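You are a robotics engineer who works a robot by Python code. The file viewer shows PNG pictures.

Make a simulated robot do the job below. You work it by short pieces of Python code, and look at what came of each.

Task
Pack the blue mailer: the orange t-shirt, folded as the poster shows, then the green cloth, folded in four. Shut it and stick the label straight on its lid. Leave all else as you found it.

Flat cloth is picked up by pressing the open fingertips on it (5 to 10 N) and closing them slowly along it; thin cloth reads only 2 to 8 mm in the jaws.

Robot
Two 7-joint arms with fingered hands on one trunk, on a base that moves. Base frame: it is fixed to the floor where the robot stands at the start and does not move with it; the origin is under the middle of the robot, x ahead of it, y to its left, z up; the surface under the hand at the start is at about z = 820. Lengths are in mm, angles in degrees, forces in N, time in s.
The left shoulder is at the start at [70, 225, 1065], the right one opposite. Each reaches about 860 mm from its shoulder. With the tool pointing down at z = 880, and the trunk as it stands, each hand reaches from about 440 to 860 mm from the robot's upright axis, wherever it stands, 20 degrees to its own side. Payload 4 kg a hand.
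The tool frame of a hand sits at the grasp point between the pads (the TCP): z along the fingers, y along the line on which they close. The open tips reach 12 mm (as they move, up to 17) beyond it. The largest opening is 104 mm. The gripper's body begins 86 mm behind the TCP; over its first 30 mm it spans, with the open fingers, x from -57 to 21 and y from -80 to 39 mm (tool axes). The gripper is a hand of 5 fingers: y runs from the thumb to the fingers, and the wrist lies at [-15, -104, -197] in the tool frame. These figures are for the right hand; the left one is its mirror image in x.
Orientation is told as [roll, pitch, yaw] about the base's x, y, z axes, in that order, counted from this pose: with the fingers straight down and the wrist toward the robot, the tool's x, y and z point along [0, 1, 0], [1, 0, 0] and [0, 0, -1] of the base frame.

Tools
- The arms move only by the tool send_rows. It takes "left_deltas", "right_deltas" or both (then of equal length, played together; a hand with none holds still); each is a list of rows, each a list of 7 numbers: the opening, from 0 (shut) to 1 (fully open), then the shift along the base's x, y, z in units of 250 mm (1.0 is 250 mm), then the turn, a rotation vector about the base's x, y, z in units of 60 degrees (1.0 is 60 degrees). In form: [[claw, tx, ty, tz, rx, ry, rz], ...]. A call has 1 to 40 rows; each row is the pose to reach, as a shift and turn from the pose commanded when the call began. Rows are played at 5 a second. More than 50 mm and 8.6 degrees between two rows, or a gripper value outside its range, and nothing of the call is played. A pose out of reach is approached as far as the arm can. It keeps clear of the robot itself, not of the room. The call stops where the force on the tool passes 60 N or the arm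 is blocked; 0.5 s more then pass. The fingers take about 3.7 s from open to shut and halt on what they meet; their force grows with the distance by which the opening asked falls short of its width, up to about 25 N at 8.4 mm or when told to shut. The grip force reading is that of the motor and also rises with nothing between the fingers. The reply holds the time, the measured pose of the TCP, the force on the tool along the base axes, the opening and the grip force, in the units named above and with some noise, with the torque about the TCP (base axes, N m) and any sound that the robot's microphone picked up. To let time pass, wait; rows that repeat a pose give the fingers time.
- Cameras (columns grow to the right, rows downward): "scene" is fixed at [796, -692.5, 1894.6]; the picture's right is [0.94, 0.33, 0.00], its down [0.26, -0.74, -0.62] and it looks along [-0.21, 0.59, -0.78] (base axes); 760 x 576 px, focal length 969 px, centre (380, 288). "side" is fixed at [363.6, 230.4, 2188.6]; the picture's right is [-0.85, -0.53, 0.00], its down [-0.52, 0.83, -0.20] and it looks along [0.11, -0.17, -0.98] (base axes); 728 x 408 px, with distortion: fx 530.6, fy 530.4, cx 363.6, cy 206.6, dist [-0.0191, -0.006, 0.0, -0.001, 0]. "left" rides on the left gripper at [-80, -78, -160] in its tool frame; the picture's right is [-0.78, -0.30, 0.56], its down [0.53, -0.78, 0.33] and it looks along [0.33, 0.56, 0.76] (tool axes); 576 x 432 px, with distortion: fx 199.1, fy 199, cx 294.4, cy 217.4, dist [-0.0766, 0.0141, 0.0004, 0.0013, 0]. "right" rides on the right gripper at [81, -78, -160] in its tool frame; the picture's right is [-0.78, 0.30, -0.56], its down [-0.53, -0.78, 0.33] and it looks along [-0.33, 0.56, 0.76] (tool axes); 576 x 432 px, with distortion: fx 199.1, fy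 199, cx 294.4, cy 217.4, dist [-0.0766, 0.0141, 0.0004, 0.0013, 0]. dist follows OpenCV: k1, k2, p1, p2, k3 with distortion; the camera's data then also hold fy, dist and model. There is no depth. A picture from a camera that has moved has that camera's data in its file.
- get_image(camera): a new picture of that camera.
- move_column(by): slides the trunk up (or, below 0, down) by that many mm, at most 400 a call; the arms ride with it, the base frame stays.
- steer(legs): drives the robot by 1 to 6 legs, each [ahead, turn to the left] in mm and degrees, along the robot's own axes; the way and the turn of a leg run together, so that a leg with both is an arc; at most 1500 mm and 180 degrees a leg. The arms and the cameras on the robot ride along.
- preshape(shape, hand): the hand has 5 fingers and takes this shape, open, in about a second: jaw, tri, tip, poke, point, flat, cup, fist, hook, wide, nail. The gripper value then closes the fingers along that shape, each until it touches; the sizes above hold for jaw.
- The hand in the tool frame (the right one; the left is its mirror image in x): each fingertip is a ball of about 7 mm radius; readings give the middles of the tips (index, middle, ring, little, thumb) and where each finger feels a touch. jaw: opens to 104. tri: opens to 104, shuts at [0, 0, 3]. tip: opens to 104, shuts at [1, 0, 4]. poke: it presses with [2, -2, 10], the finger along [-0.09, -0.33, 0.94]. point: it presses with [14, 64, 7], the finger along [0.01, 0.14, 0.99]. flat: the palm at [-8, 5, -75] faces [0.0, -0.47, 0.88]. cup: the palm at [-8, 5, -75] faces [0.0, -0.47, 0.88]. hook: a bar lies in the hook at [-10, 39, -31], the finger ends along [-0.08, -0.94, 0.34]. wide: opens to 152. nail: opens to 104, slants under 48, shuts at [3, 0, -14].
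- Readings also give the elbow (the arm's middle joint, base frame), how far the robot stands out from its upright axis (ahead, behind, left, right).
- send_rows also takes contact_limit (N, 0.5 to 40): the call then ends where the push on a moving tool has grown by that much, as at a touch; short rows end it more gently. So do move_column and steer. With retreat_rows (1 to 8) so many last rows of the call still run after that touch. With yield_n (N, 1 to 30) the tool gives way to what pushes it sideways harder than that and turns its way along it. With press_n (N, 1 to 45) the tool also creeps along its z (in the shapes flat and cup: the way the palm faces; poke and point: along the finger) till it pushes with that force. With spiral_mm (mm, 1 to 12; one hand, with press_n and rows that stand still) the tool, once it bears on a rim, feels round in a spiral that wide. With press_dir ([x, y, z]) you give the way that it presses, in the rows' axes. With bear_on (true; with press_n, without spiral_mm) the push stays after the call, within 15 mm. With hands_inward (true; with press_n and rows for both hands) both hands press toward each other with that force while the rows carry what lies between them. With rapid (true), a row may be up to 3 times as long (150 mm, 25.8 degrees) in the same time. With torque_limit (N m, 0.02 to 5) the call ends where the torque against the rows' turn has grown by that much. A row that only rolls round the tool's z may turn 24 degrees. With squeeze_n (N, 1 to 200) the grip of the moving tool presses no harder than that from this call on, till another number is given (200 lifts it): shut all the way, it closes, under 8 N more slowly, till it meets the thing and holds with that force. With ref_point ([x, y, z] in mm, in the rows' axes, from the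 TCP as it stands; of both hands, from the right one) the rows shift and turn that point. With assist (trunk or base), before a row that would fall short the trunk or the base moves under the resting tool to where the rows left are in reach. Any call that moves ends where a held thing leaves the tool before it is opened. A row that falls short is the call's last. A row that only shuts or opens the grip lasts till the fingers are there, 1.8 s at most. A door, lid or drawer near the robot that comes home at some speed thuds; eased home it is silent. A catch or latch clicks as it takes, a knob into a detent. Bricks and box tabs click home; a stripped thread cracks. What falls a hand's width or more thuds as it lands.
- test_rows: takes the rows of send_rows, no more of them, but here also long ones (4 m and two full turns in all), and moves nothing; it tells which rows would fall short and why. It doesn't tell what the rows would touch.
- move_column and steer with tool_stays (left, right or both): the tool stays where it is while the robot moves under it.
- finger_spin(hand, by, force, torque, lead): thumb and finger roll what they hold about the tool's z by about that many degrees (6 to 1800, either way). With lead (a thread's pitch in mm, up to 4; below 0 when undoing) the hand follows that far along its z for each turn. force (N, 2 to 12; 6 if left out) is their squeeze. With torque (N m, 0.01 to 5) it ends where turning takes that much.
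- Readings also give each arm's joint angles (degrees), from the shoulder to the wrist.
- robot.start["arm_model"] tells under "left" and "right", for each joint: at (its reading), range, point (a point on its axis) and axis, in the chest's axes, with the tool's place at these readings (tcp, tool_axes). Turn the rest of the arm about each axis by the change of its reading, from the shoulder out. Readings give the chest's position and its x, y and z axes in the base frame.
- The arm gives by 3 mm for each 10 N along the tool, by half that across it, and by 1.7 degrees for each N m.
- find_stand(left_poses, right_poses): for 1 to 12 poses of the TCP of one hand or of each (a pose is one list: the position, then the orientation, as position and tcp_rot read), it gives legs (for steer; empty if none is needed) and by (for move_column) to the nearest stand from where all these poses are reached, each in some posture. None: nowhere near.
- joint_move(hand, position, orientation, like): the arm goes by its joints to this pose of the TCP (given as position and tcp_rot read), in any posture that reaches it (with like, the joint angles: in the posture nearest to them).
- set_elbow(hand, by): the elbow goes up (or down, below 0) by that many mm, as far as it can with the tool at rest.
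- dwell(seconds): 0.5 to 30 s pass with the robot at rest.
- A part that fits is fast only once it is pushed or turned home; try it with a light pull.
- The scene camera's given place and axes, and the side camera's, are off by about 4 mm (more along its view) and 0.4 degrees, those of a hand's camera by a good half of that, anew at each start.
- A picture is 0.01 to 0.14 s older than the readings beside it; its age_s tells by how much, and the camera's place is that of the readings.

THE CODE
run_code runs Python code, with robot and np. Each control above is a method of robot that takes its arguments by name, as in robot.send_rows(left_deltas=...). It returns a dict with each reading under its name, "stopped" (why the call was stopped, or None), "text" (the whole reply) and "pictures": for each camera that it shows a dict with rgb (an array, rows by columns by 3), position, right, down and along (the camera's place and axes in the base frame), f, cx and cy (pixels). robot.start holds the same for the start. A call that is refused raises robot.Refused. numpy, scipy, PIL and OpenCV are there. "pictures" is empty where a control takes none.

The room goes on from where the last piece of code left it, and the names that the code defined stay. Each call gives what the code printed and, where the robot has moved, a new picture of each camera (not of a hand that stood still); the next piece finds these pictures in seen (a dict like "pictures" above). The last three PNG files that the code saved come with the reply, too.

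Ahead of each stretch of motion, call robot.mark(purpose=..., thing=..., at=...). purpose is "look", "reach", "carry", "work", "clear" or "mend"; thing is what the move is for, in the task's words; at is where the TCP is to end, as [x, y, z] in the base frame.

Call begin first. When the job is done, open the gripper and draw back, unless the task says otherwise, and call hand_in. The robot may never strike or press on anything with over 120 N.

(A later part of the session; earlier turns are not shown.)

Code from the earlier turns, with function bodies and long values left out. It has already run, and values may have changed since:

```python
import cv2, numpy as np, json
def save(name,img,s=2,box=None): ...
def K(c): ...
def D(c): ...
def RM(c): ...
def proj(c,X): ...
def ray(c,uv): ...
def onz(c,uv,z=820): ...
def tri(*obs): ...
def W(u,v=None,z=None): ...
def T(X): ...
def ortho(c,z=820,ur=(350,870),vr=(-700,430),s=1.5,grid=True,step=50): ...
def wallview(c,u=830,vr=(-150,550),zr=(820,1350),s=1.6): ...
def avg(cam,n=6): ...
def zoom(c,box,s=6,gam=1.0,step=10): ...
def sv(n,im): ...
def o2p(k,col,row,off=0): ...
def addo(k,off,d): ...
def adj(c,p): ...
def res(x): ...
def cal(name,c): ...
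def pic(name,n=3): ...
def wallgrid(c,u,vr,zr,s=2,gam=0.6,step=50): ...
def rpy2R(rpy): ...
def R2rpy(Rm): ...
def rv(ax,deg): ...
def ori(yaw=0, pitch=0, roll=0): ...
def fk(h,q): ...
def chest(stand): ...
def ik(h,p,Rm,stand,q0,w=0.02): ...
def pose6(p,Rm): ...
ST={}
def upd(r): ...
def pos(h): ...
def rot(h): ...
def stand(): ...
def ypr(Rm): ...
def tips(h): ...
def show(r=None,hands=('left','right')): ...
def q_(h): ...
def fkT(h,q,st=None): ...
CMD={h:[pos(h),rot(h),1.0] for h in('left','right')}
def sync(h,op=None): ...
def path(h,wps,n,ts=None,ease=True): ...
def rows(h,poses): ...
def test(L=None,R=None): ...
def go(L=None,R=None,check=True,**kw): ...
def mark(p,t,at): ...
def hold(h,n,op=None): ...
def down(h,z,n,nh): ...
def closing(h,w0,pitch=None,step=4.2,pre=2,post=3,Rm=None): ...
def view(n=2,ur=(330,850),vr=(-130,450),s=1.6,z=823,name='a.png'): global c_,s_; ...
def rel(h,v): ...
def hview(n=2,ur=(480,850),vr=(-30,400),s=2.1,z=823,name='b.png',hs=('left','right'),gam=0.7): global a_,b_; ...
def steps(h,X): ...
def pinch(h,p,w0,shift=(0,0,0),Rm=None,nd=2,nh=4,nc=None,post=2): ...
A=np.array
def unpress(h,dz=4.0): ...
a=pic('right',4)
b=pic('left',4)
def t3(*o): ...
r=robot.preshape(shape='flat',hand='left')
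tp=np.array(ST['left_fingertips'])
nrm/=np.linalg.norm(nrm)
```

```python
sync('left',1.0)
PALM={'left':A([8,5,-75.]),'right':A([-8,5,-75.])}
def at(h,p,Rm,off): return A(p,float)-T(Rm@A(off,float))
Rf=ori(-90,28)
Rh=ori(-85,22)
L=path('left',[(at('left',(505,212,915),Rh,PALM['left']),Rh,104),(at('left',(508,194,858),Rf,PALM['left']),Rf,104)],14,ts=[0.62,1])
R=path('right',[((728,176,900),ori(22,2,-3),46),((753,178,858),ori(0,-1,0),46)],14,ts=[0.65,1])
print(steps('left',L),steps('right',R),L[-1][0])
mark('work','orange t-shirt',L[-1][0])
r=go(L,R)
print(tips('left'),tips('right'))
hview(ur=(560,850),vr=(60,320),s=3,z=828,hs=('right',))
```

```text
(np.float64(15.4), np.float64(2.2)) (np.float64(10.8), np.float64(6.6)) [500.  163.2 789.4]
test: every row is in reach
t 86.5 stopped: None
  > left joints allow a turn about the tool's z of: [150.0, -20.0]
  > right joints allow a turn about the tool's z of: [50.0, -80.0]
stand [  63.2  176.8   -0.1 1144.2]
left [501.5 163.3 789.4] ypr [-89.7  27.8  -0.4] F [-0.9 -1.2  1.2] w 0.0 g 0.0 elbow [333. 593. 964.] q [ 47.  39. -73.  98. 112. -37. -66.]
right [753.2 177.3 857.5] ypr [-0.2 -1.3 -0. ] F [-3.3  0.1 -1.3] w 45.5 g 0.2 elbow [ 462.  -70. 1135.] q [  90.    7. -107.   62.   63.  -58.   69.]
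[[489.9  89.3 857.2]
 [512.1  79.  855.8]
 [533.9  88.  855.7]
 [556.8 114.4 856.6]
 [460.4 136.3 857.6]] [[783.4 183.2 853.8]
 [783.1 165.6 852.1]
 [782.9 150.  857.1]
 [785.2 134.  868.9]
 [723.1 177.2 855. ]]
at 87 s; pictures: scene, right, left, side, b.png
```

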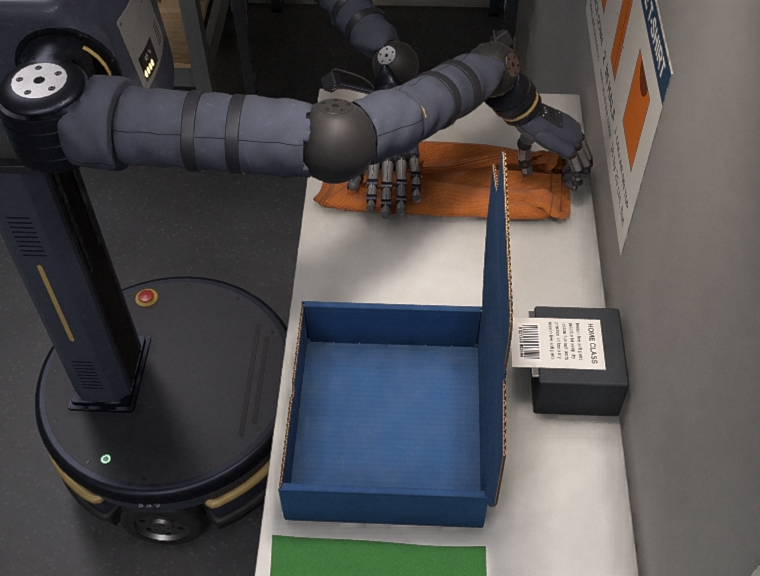

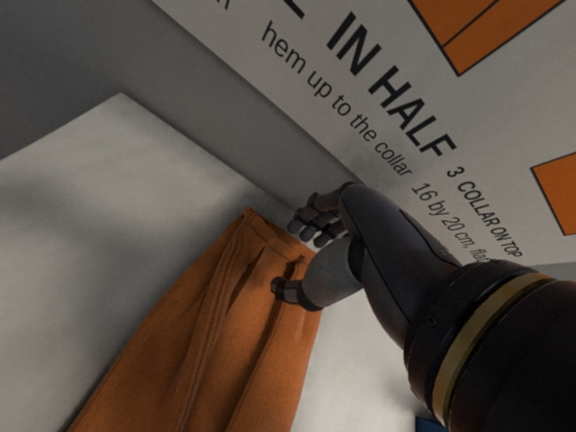

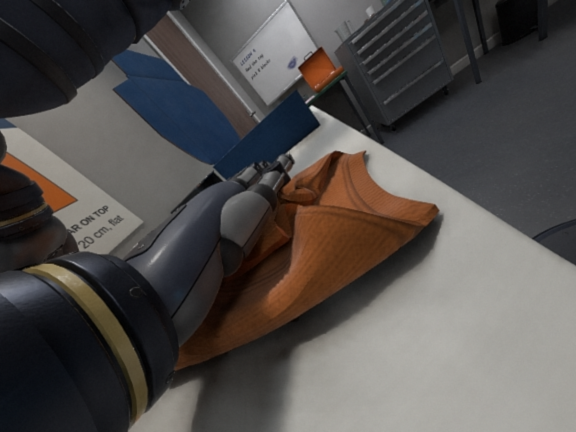

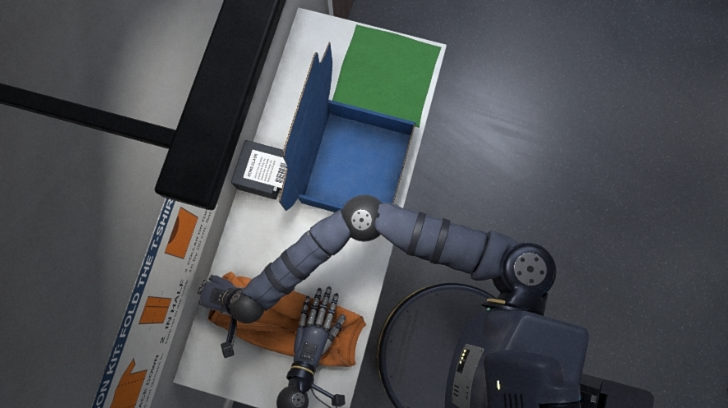

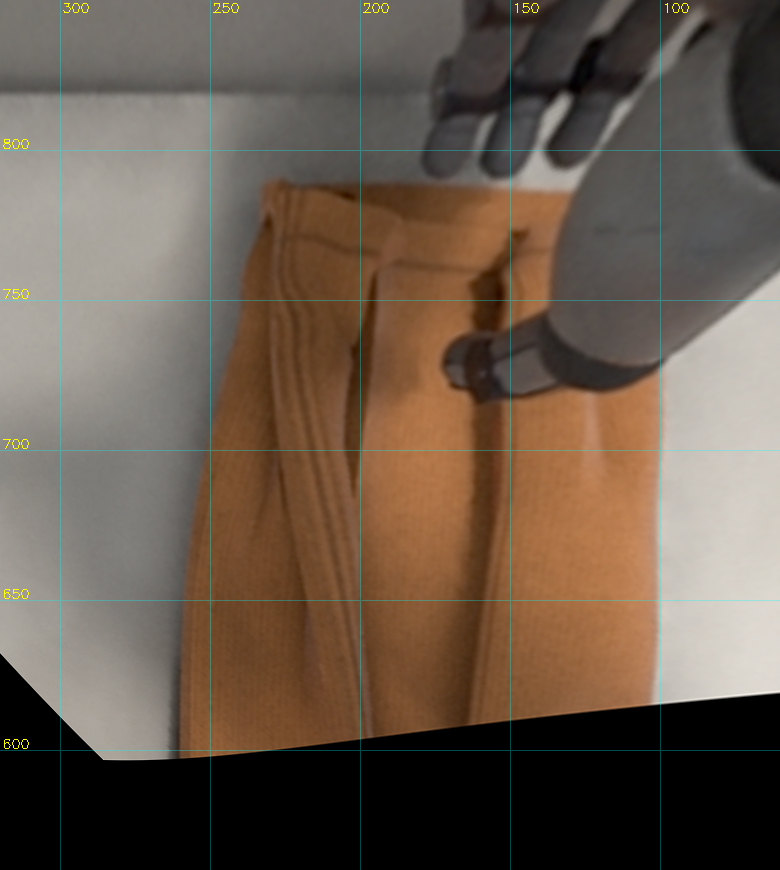

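```python
p=CMD['left'][0].copy();p[2]-=14
L=path('left',[(p,)],3);L+=[L[-1]]*8
r=go(L=L,press_n=18,bear_on=True)
print(tips('left'))
mark('work','orange t-shirt',(430,186,862))
R=pinch('right',(754,176,839),46,(0,0,0),Rm=ori(0,0),nd=3,nc=10)
r=go(R=R,press_n=7)
print(tips('right'))
a=pic('right',2)
sv('a.png',zoom(a,(160,160,380,360),5,0.6))
```

```text
test: every row is in reach
t 88.9 stopped: None
  > left_mean force: [-0.29, 0.66, 16.11]
  > left_still pressing with: 18
  > right_mean force: [-2.5, -0.71, -1.87]
  > left joints allow a turn about the tool's z of: [150.0, -20.0]
stand [  61.5  177.    -0.1 1144.2]
left [501.2 163.3 767. ] ypr [-89.6  27.9  -0.5] F [ 0.8  0.9 17.9] w 0.0 g 0.1 elbow [328. 586. 951.] q [ 44.  37. -72.  95. 113. -38. -70.]
[[489.9  89.3 835. ]
 [512.1  79.1 833.6]
 [533.9  88.1 833.4]
 [556.7 114.5 834.2]
 [461.2 134.7 835. ]]
test: every row is in reach
t 95.2 stopped: None
  > left_mean force: [0.74, 0.64, 17.61]
  > left_still pressing with: 18
  > right_mean force: [-0.44, -0.3, 7.14]
  > right joints allow a turn about the tool's z of: [50.0, -80.0]
stand [  60.9  176.9   -0.  1144.2]
right [753.4 176.  832. ] ypr [-0.2  0.2 -0. ] F [-0.5 -0.7  7.7] w 8.0 g 25.1 elbow [ 462.  -69. 1118.] q [  86.    7. -107.   62.   59.  -55.   72.]
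[[764.4 181.  828.7]
 [761.9 164.5 830.5]
 [761.  147.9 831.7]
 [763.2 133.1 843.9]
 [752.4 177.2 831.3]]
at 95 s; pictures: scene, right, left, side, a.png
```

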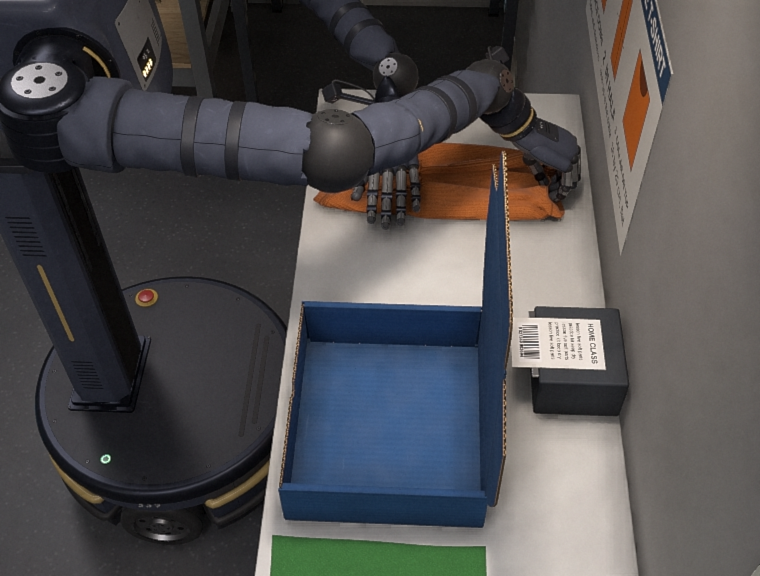

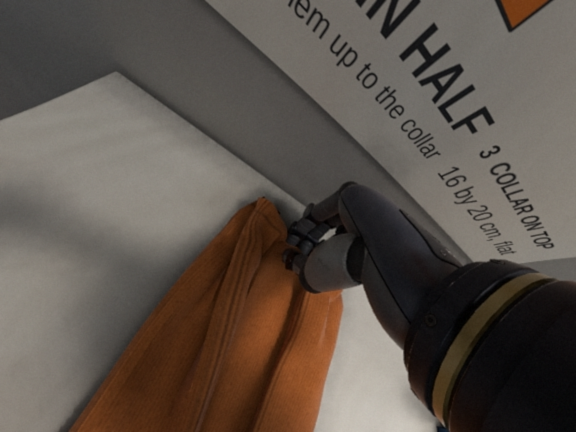

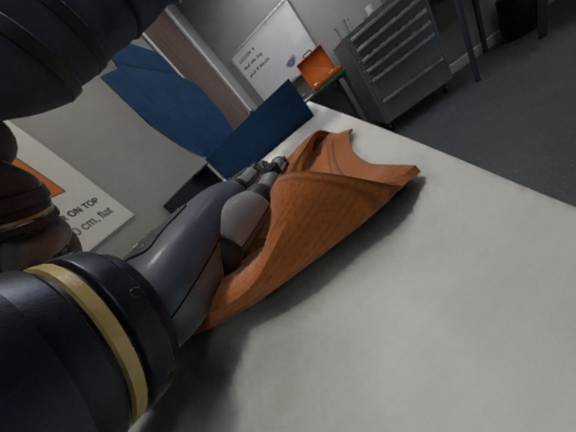

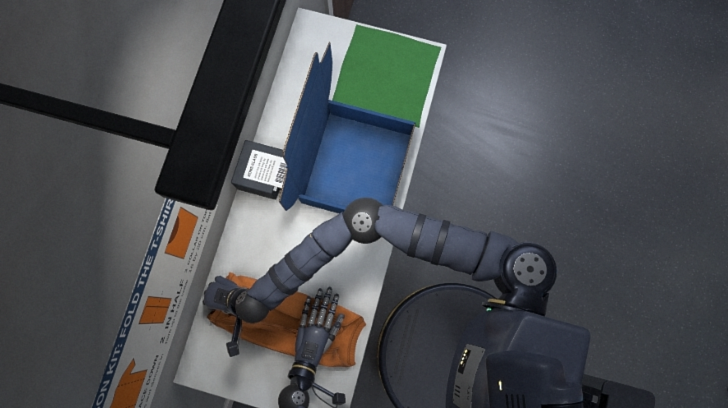

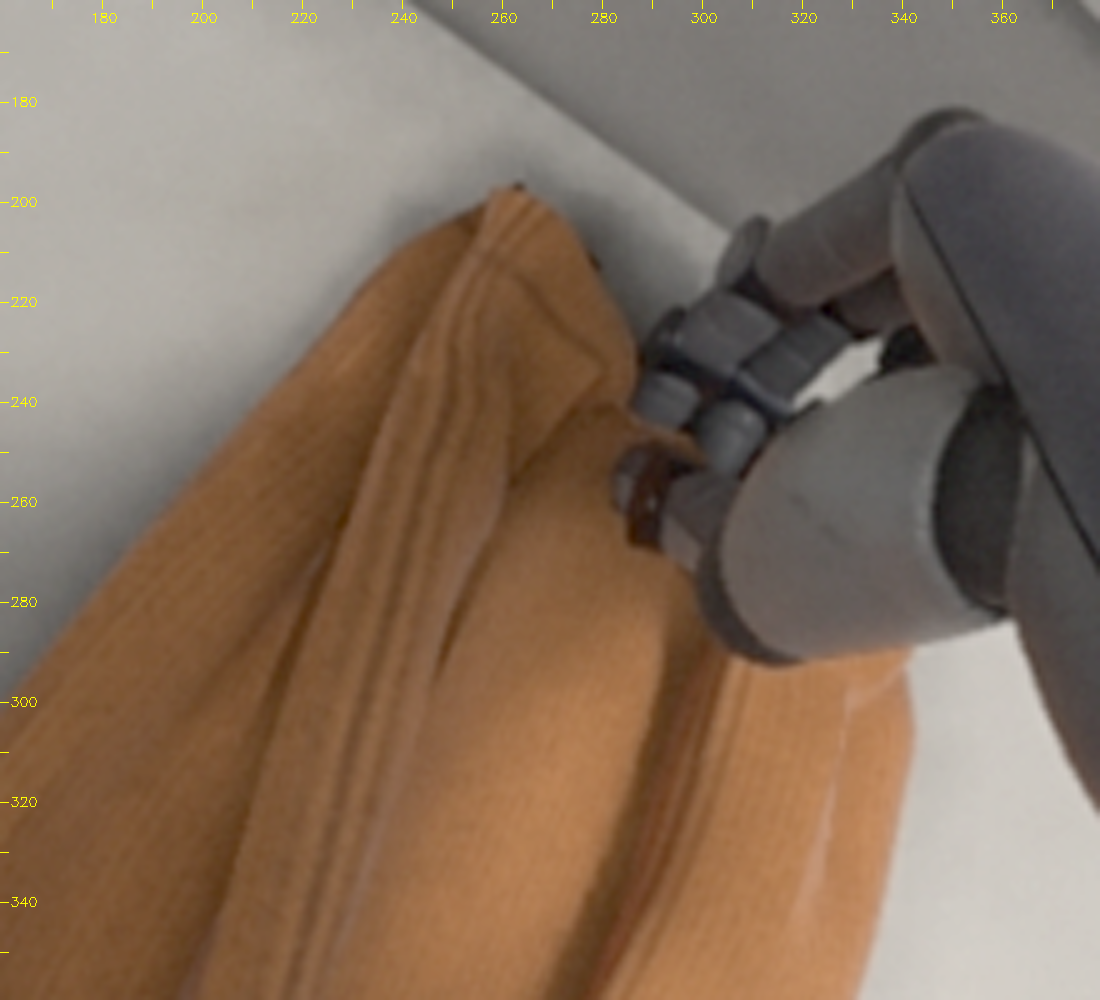

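```python
unpress('right',3)
R=path('right',[((748,177,872),ori(0,0),0),((700,180,945),ori(0,3),0),((615,183,985),ori(0,8),0)],13)
r=go(R=R)
sv('a.png',np.hstack([zoom(pic('scene',2),(280,0,620,260),2.7,0.7),zoom(pic('left',2),(40,60,380,320),2.7,0.7)]))
X=path('right',[((520,185,975),ori(0,10),0),((450,186,915),ori(0,10),0),((428,186,860),ori(0,10),0)],13)
test(R=X)
```

```text
test: every row is in reach
t 98.8 stopped: None
  > left_still pressing with: 18
  > right joints allow a turn about the tool's z of: [110.0, -220.0]
stand [  61.9  176.8   -0.1 1144.6]
right [615.3 183.3 982.7] ypr [-0.2  7.4 -0.2] F [ 1.1  0.2 -1.4] w 4.0 g 25.0 elbow [ 443. -133. 1220.] q [ 104.   18. -102.  106.   56.  -79.   94.]
test: every row is in reach
at 100 s; pictures: scene, right, side, a.png
```

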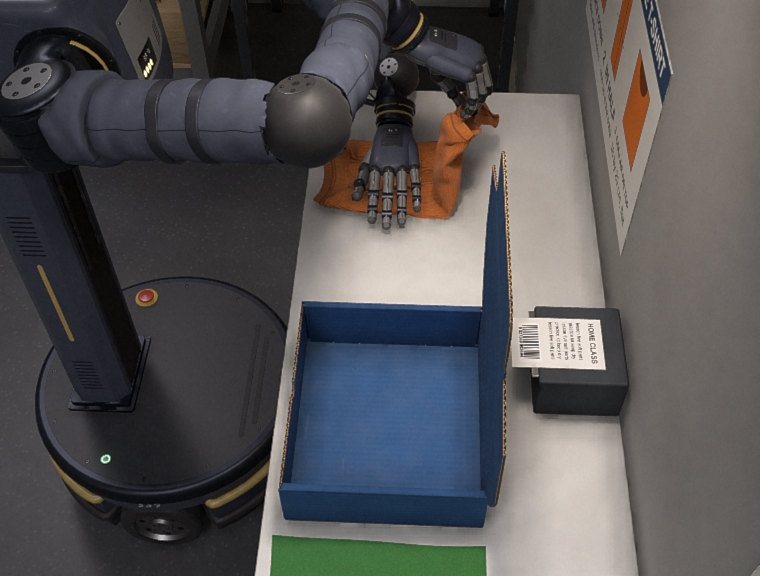

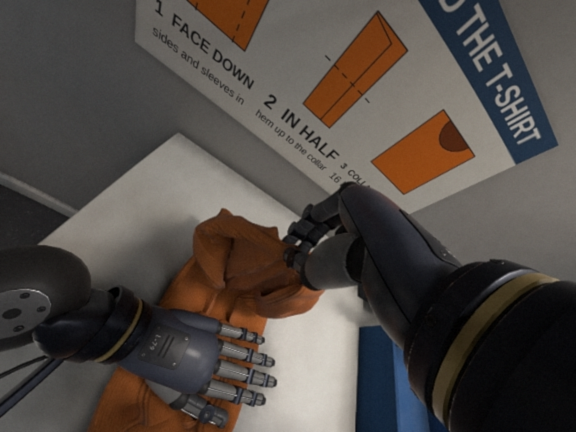

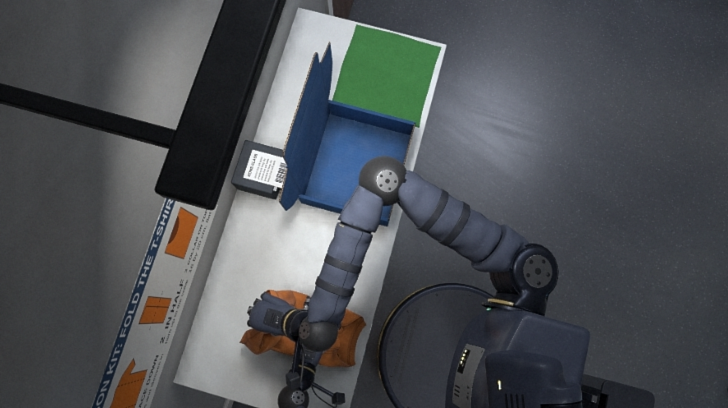

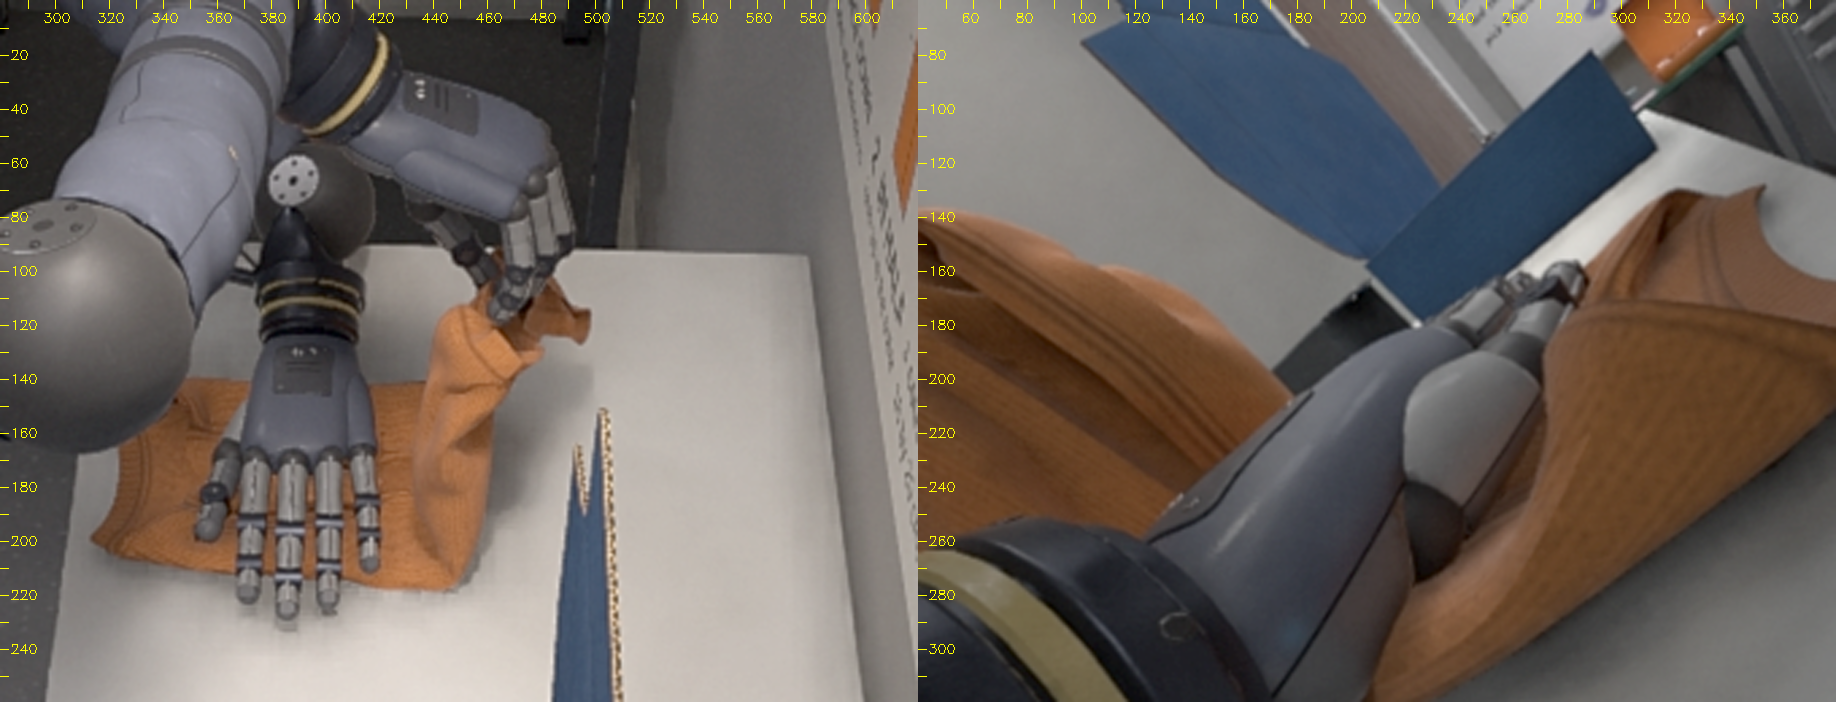

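```python
a=pic('right',3)
sv('b.png',zoom(a,(130,180,360,432),5,0.55))
view(ur=(370,850),vr=(-30,400),s=2.1,z=826)
```

```text
at 100 s; pictures: b.png, a.png
```

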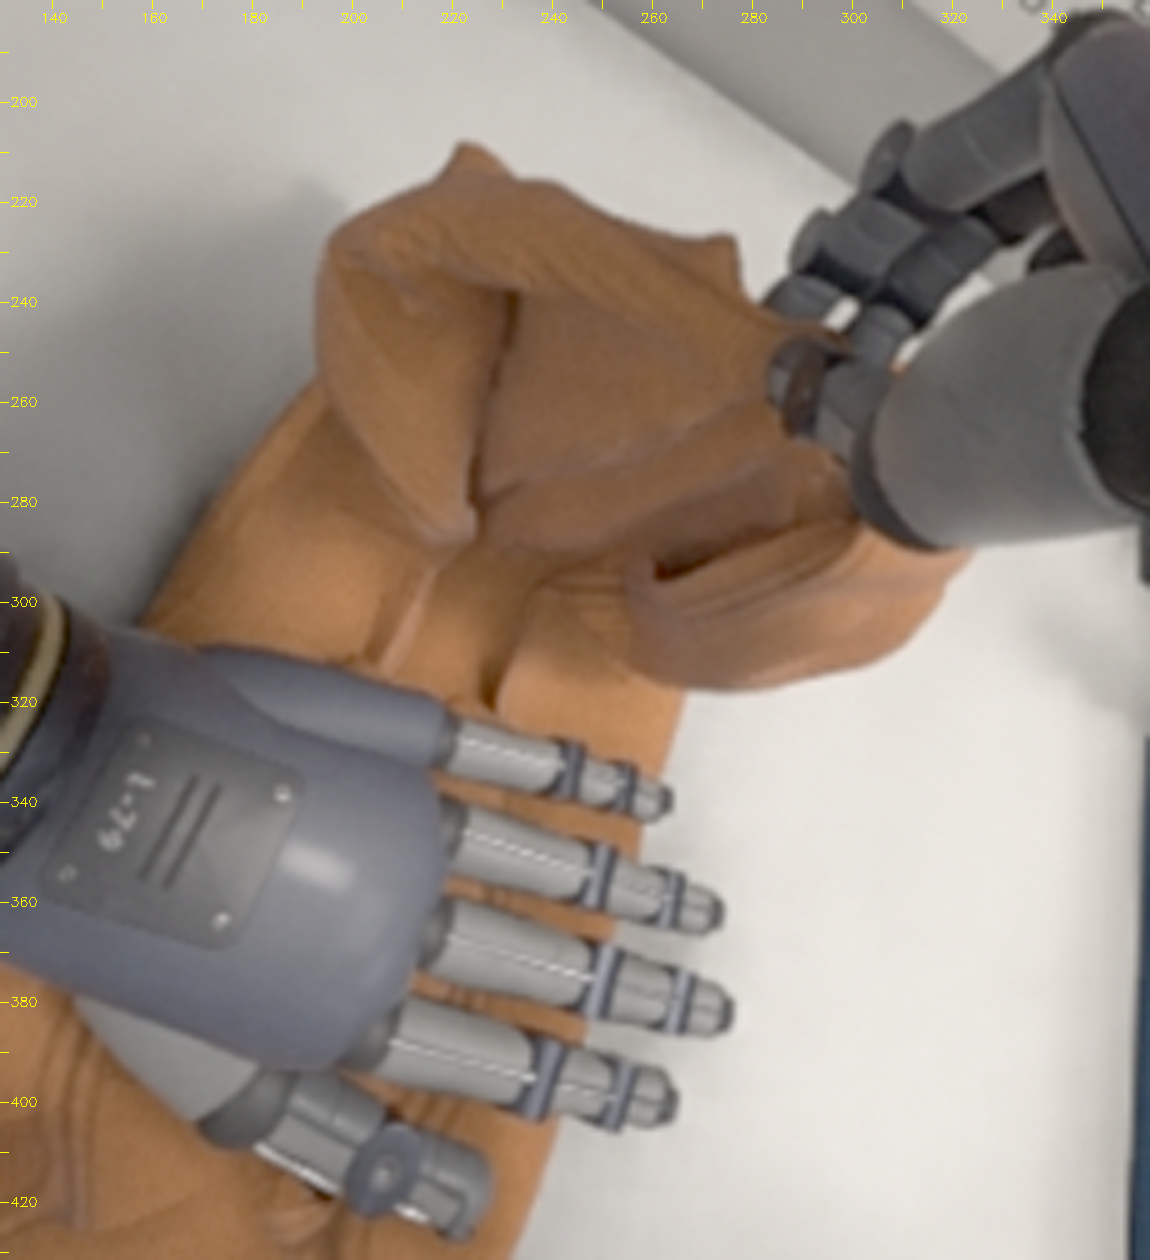

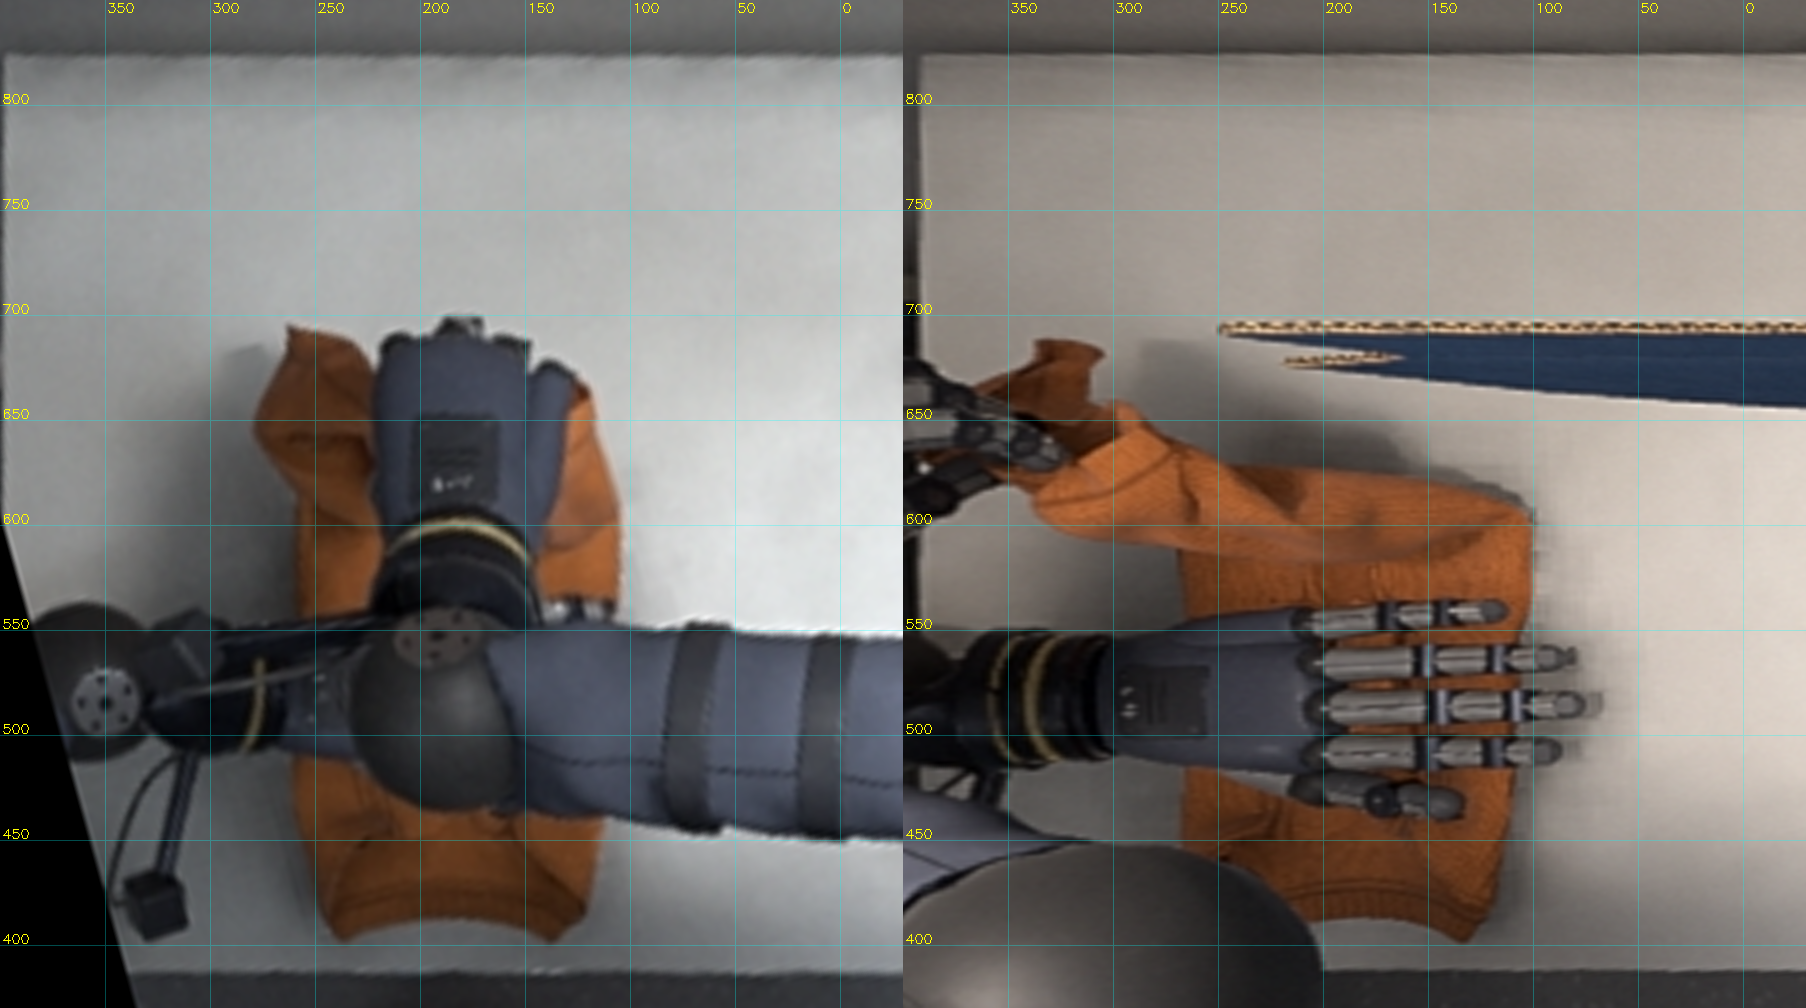

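```python
sync('left',1.0);CMD['left'][0][2]-=5
sync('right',0.0)
p=CMD['left'][0]
L=path('left',[(p+[0,4,32],),(p+[0,90,48],),(p+[0,205,52],)],16,ts=[0.25,0.55,1])
R=path('right',[((600,184,986),ori(0,9),0),((555,185,984),ori(0,12),0),((478,186,935),ori(0,14),0)],16,ts=[0.3,0.62,1])
print(steps('left',L),steps('right',R))
r=go(L,R)
view(ur=(370,750),vr=(20,400),s=2.4,z=835)
a=pic('right',2);b=pic('left',2)
sv('b.png',np.hstack([zoom(a,(130,120,400,390),3.4,0.55),zoom(b,(130,60,400,330),3.4,0.6)]))
```

```text
(np.float64(29.2), np.float64(0.0)) (np.float64(16.3), np.float64(0.7))
test: every row is in reach
t 104.6 stopped: None
  > left joints allow a turn about the tool's z of: [120.0, -50.0]
  > right joints allow a turn about the tool's z of: [50.0, -90.0]
stand [  63.1  176.8   -0.1 1145. ]
left [501.1 368.5 809.2] ypr [-89.8  28.1  -0.3] F [ 0.4 -0.  -0.7] w 0.0 g 0.1 elbow [ 247.  684. 1015.] q [ 37.  62. -58.  95. 135. -58. -91.]
right [478.8 185.7 934.7] ypr [ 0.3 14.3  0.2] F [-0.3  0.7 -1.5] w 4.0 g 24.7 elbow [ 455.  -96. 1204.] q [ 102.   12. -108.  132.   44.  -98.  124.]
at 105 s; pictures: scene, right, left, side, a.png, b.png
```

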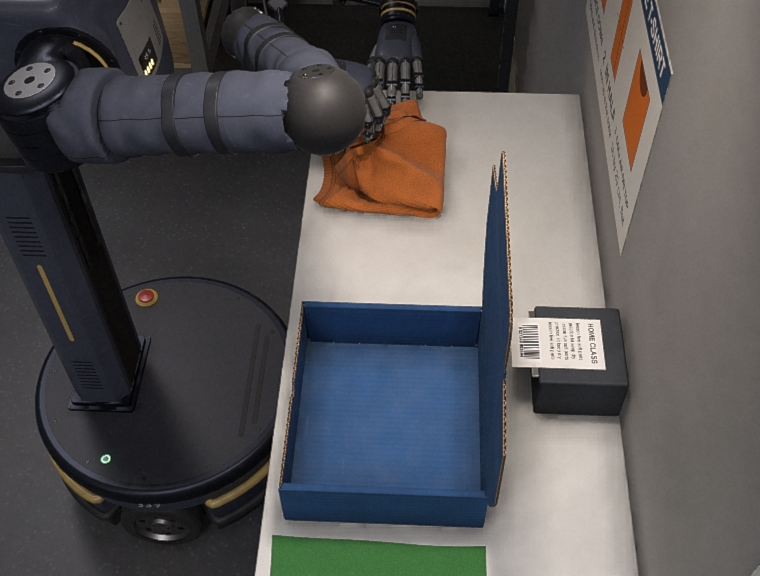

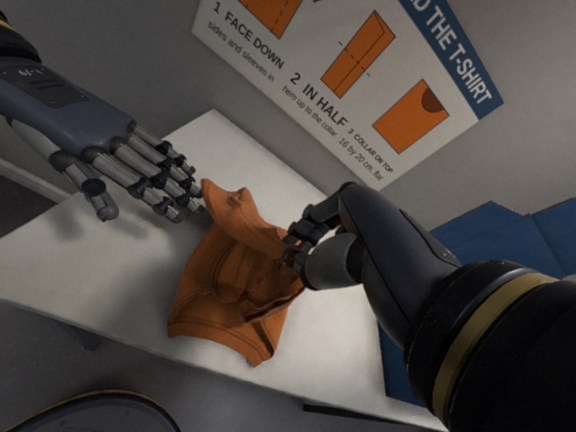

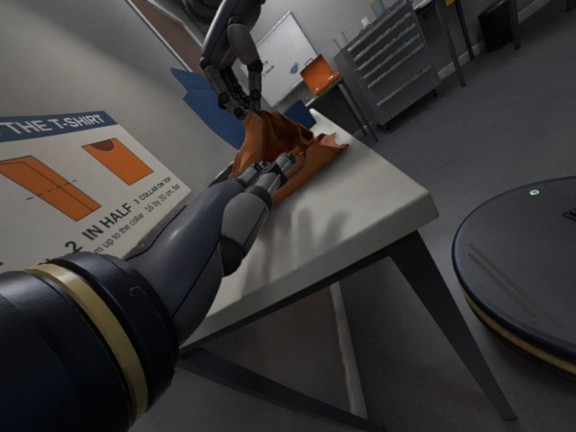

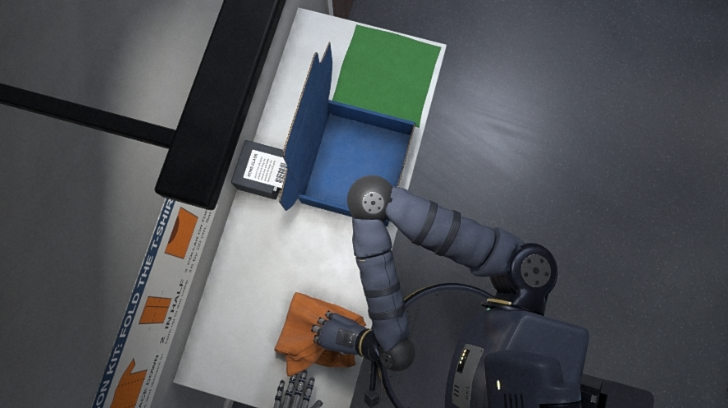

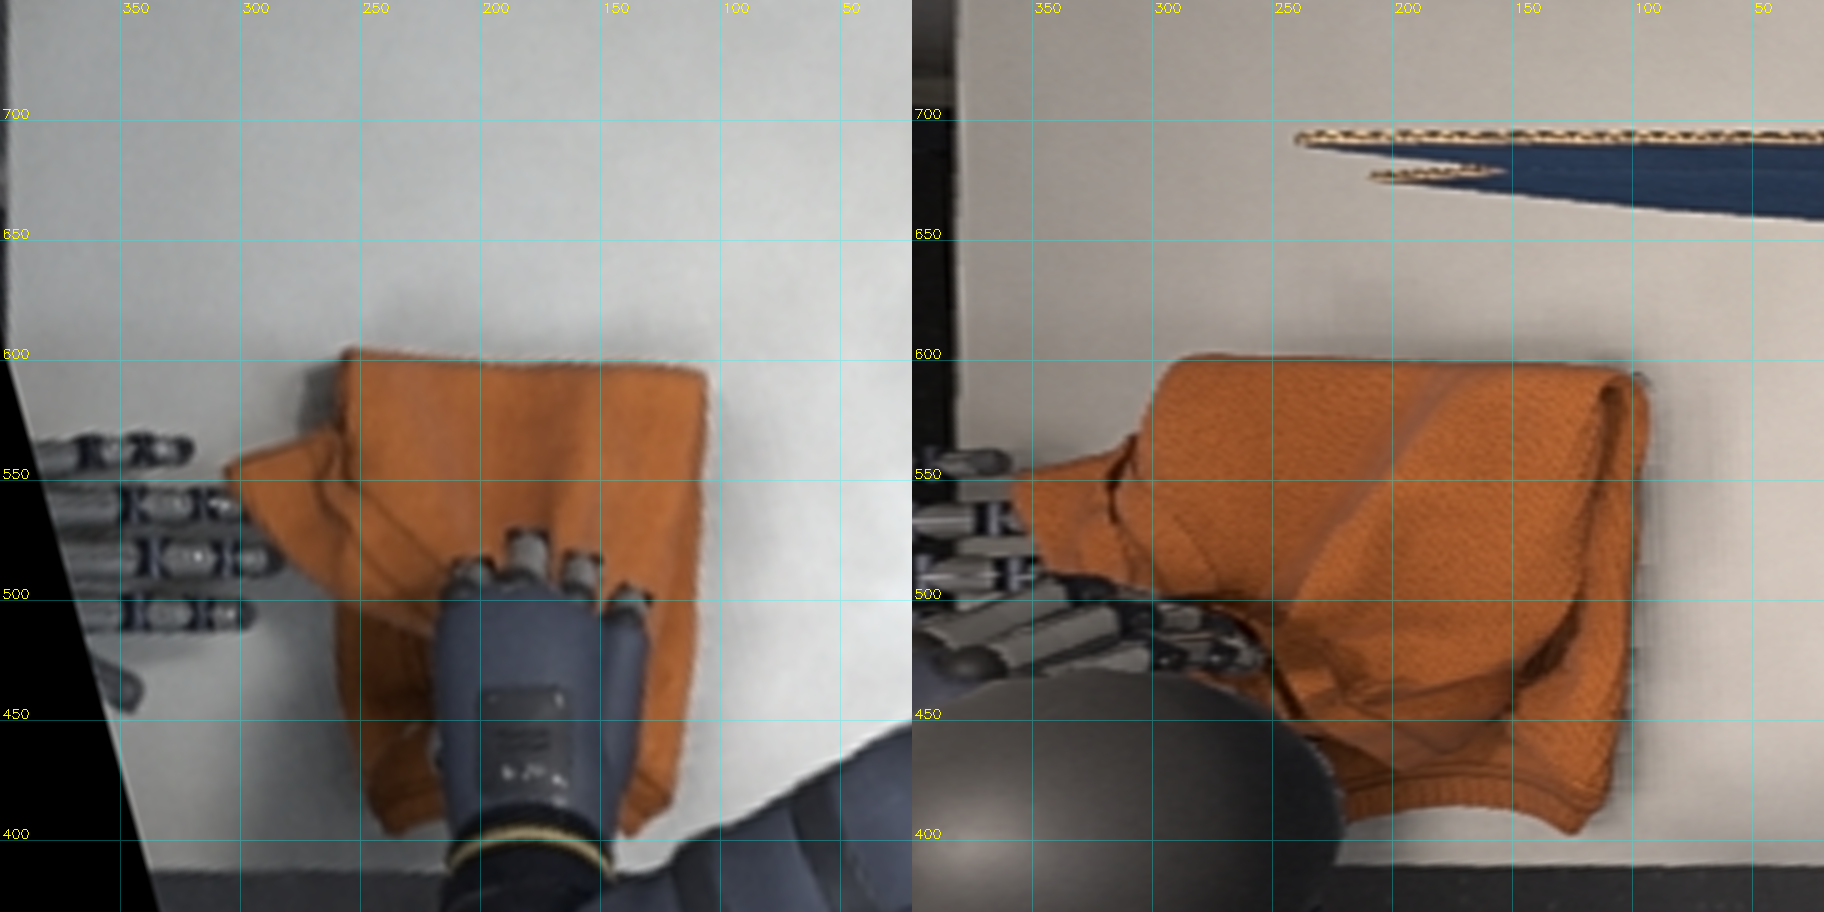

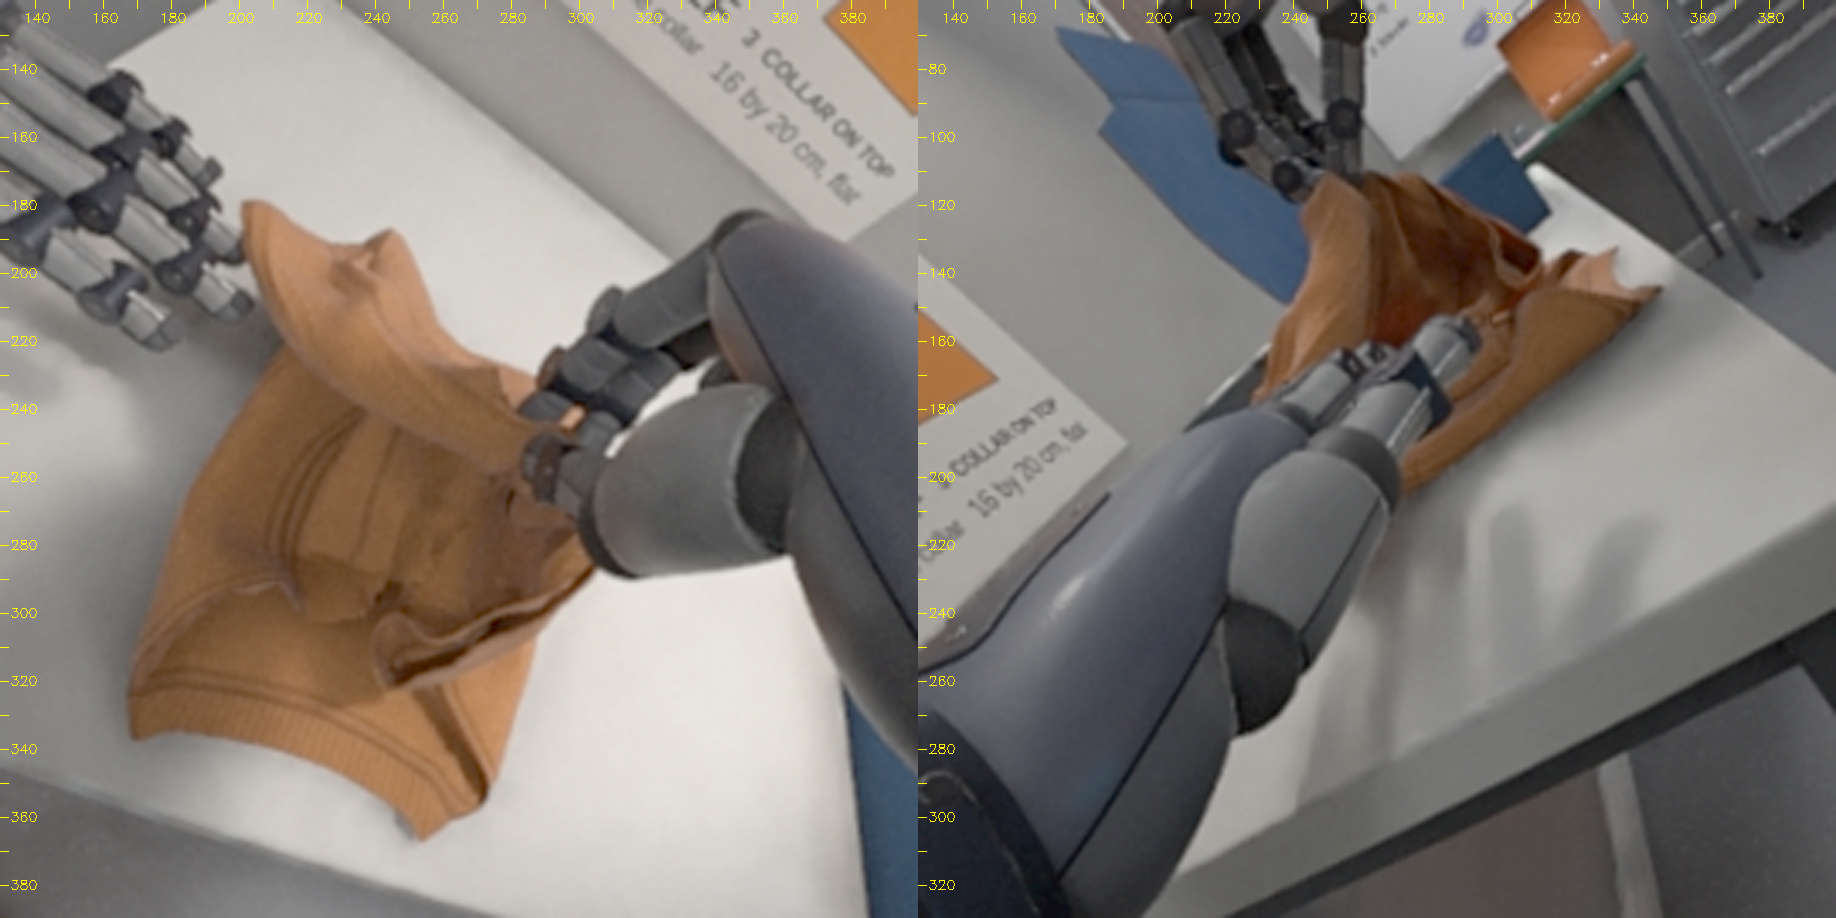

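```python
a=pic('right',5);b=pic('left',5);c=pic('scene',5);s=pic('side',5)
sv('a.png',np.hstack([zoom(c,(330,80,460,220),7,0.6),zoom(s,(255,275,385,408),7.37,0.6)[:980]]))
sv('b.png',np.hstack([zoom(a,(180,160,320,330),6.5,0.5),zoom(b,(210,70,350,240),6.5,0.5)]))
```

```text
at 105 s; pictures: a.png, b.png
```

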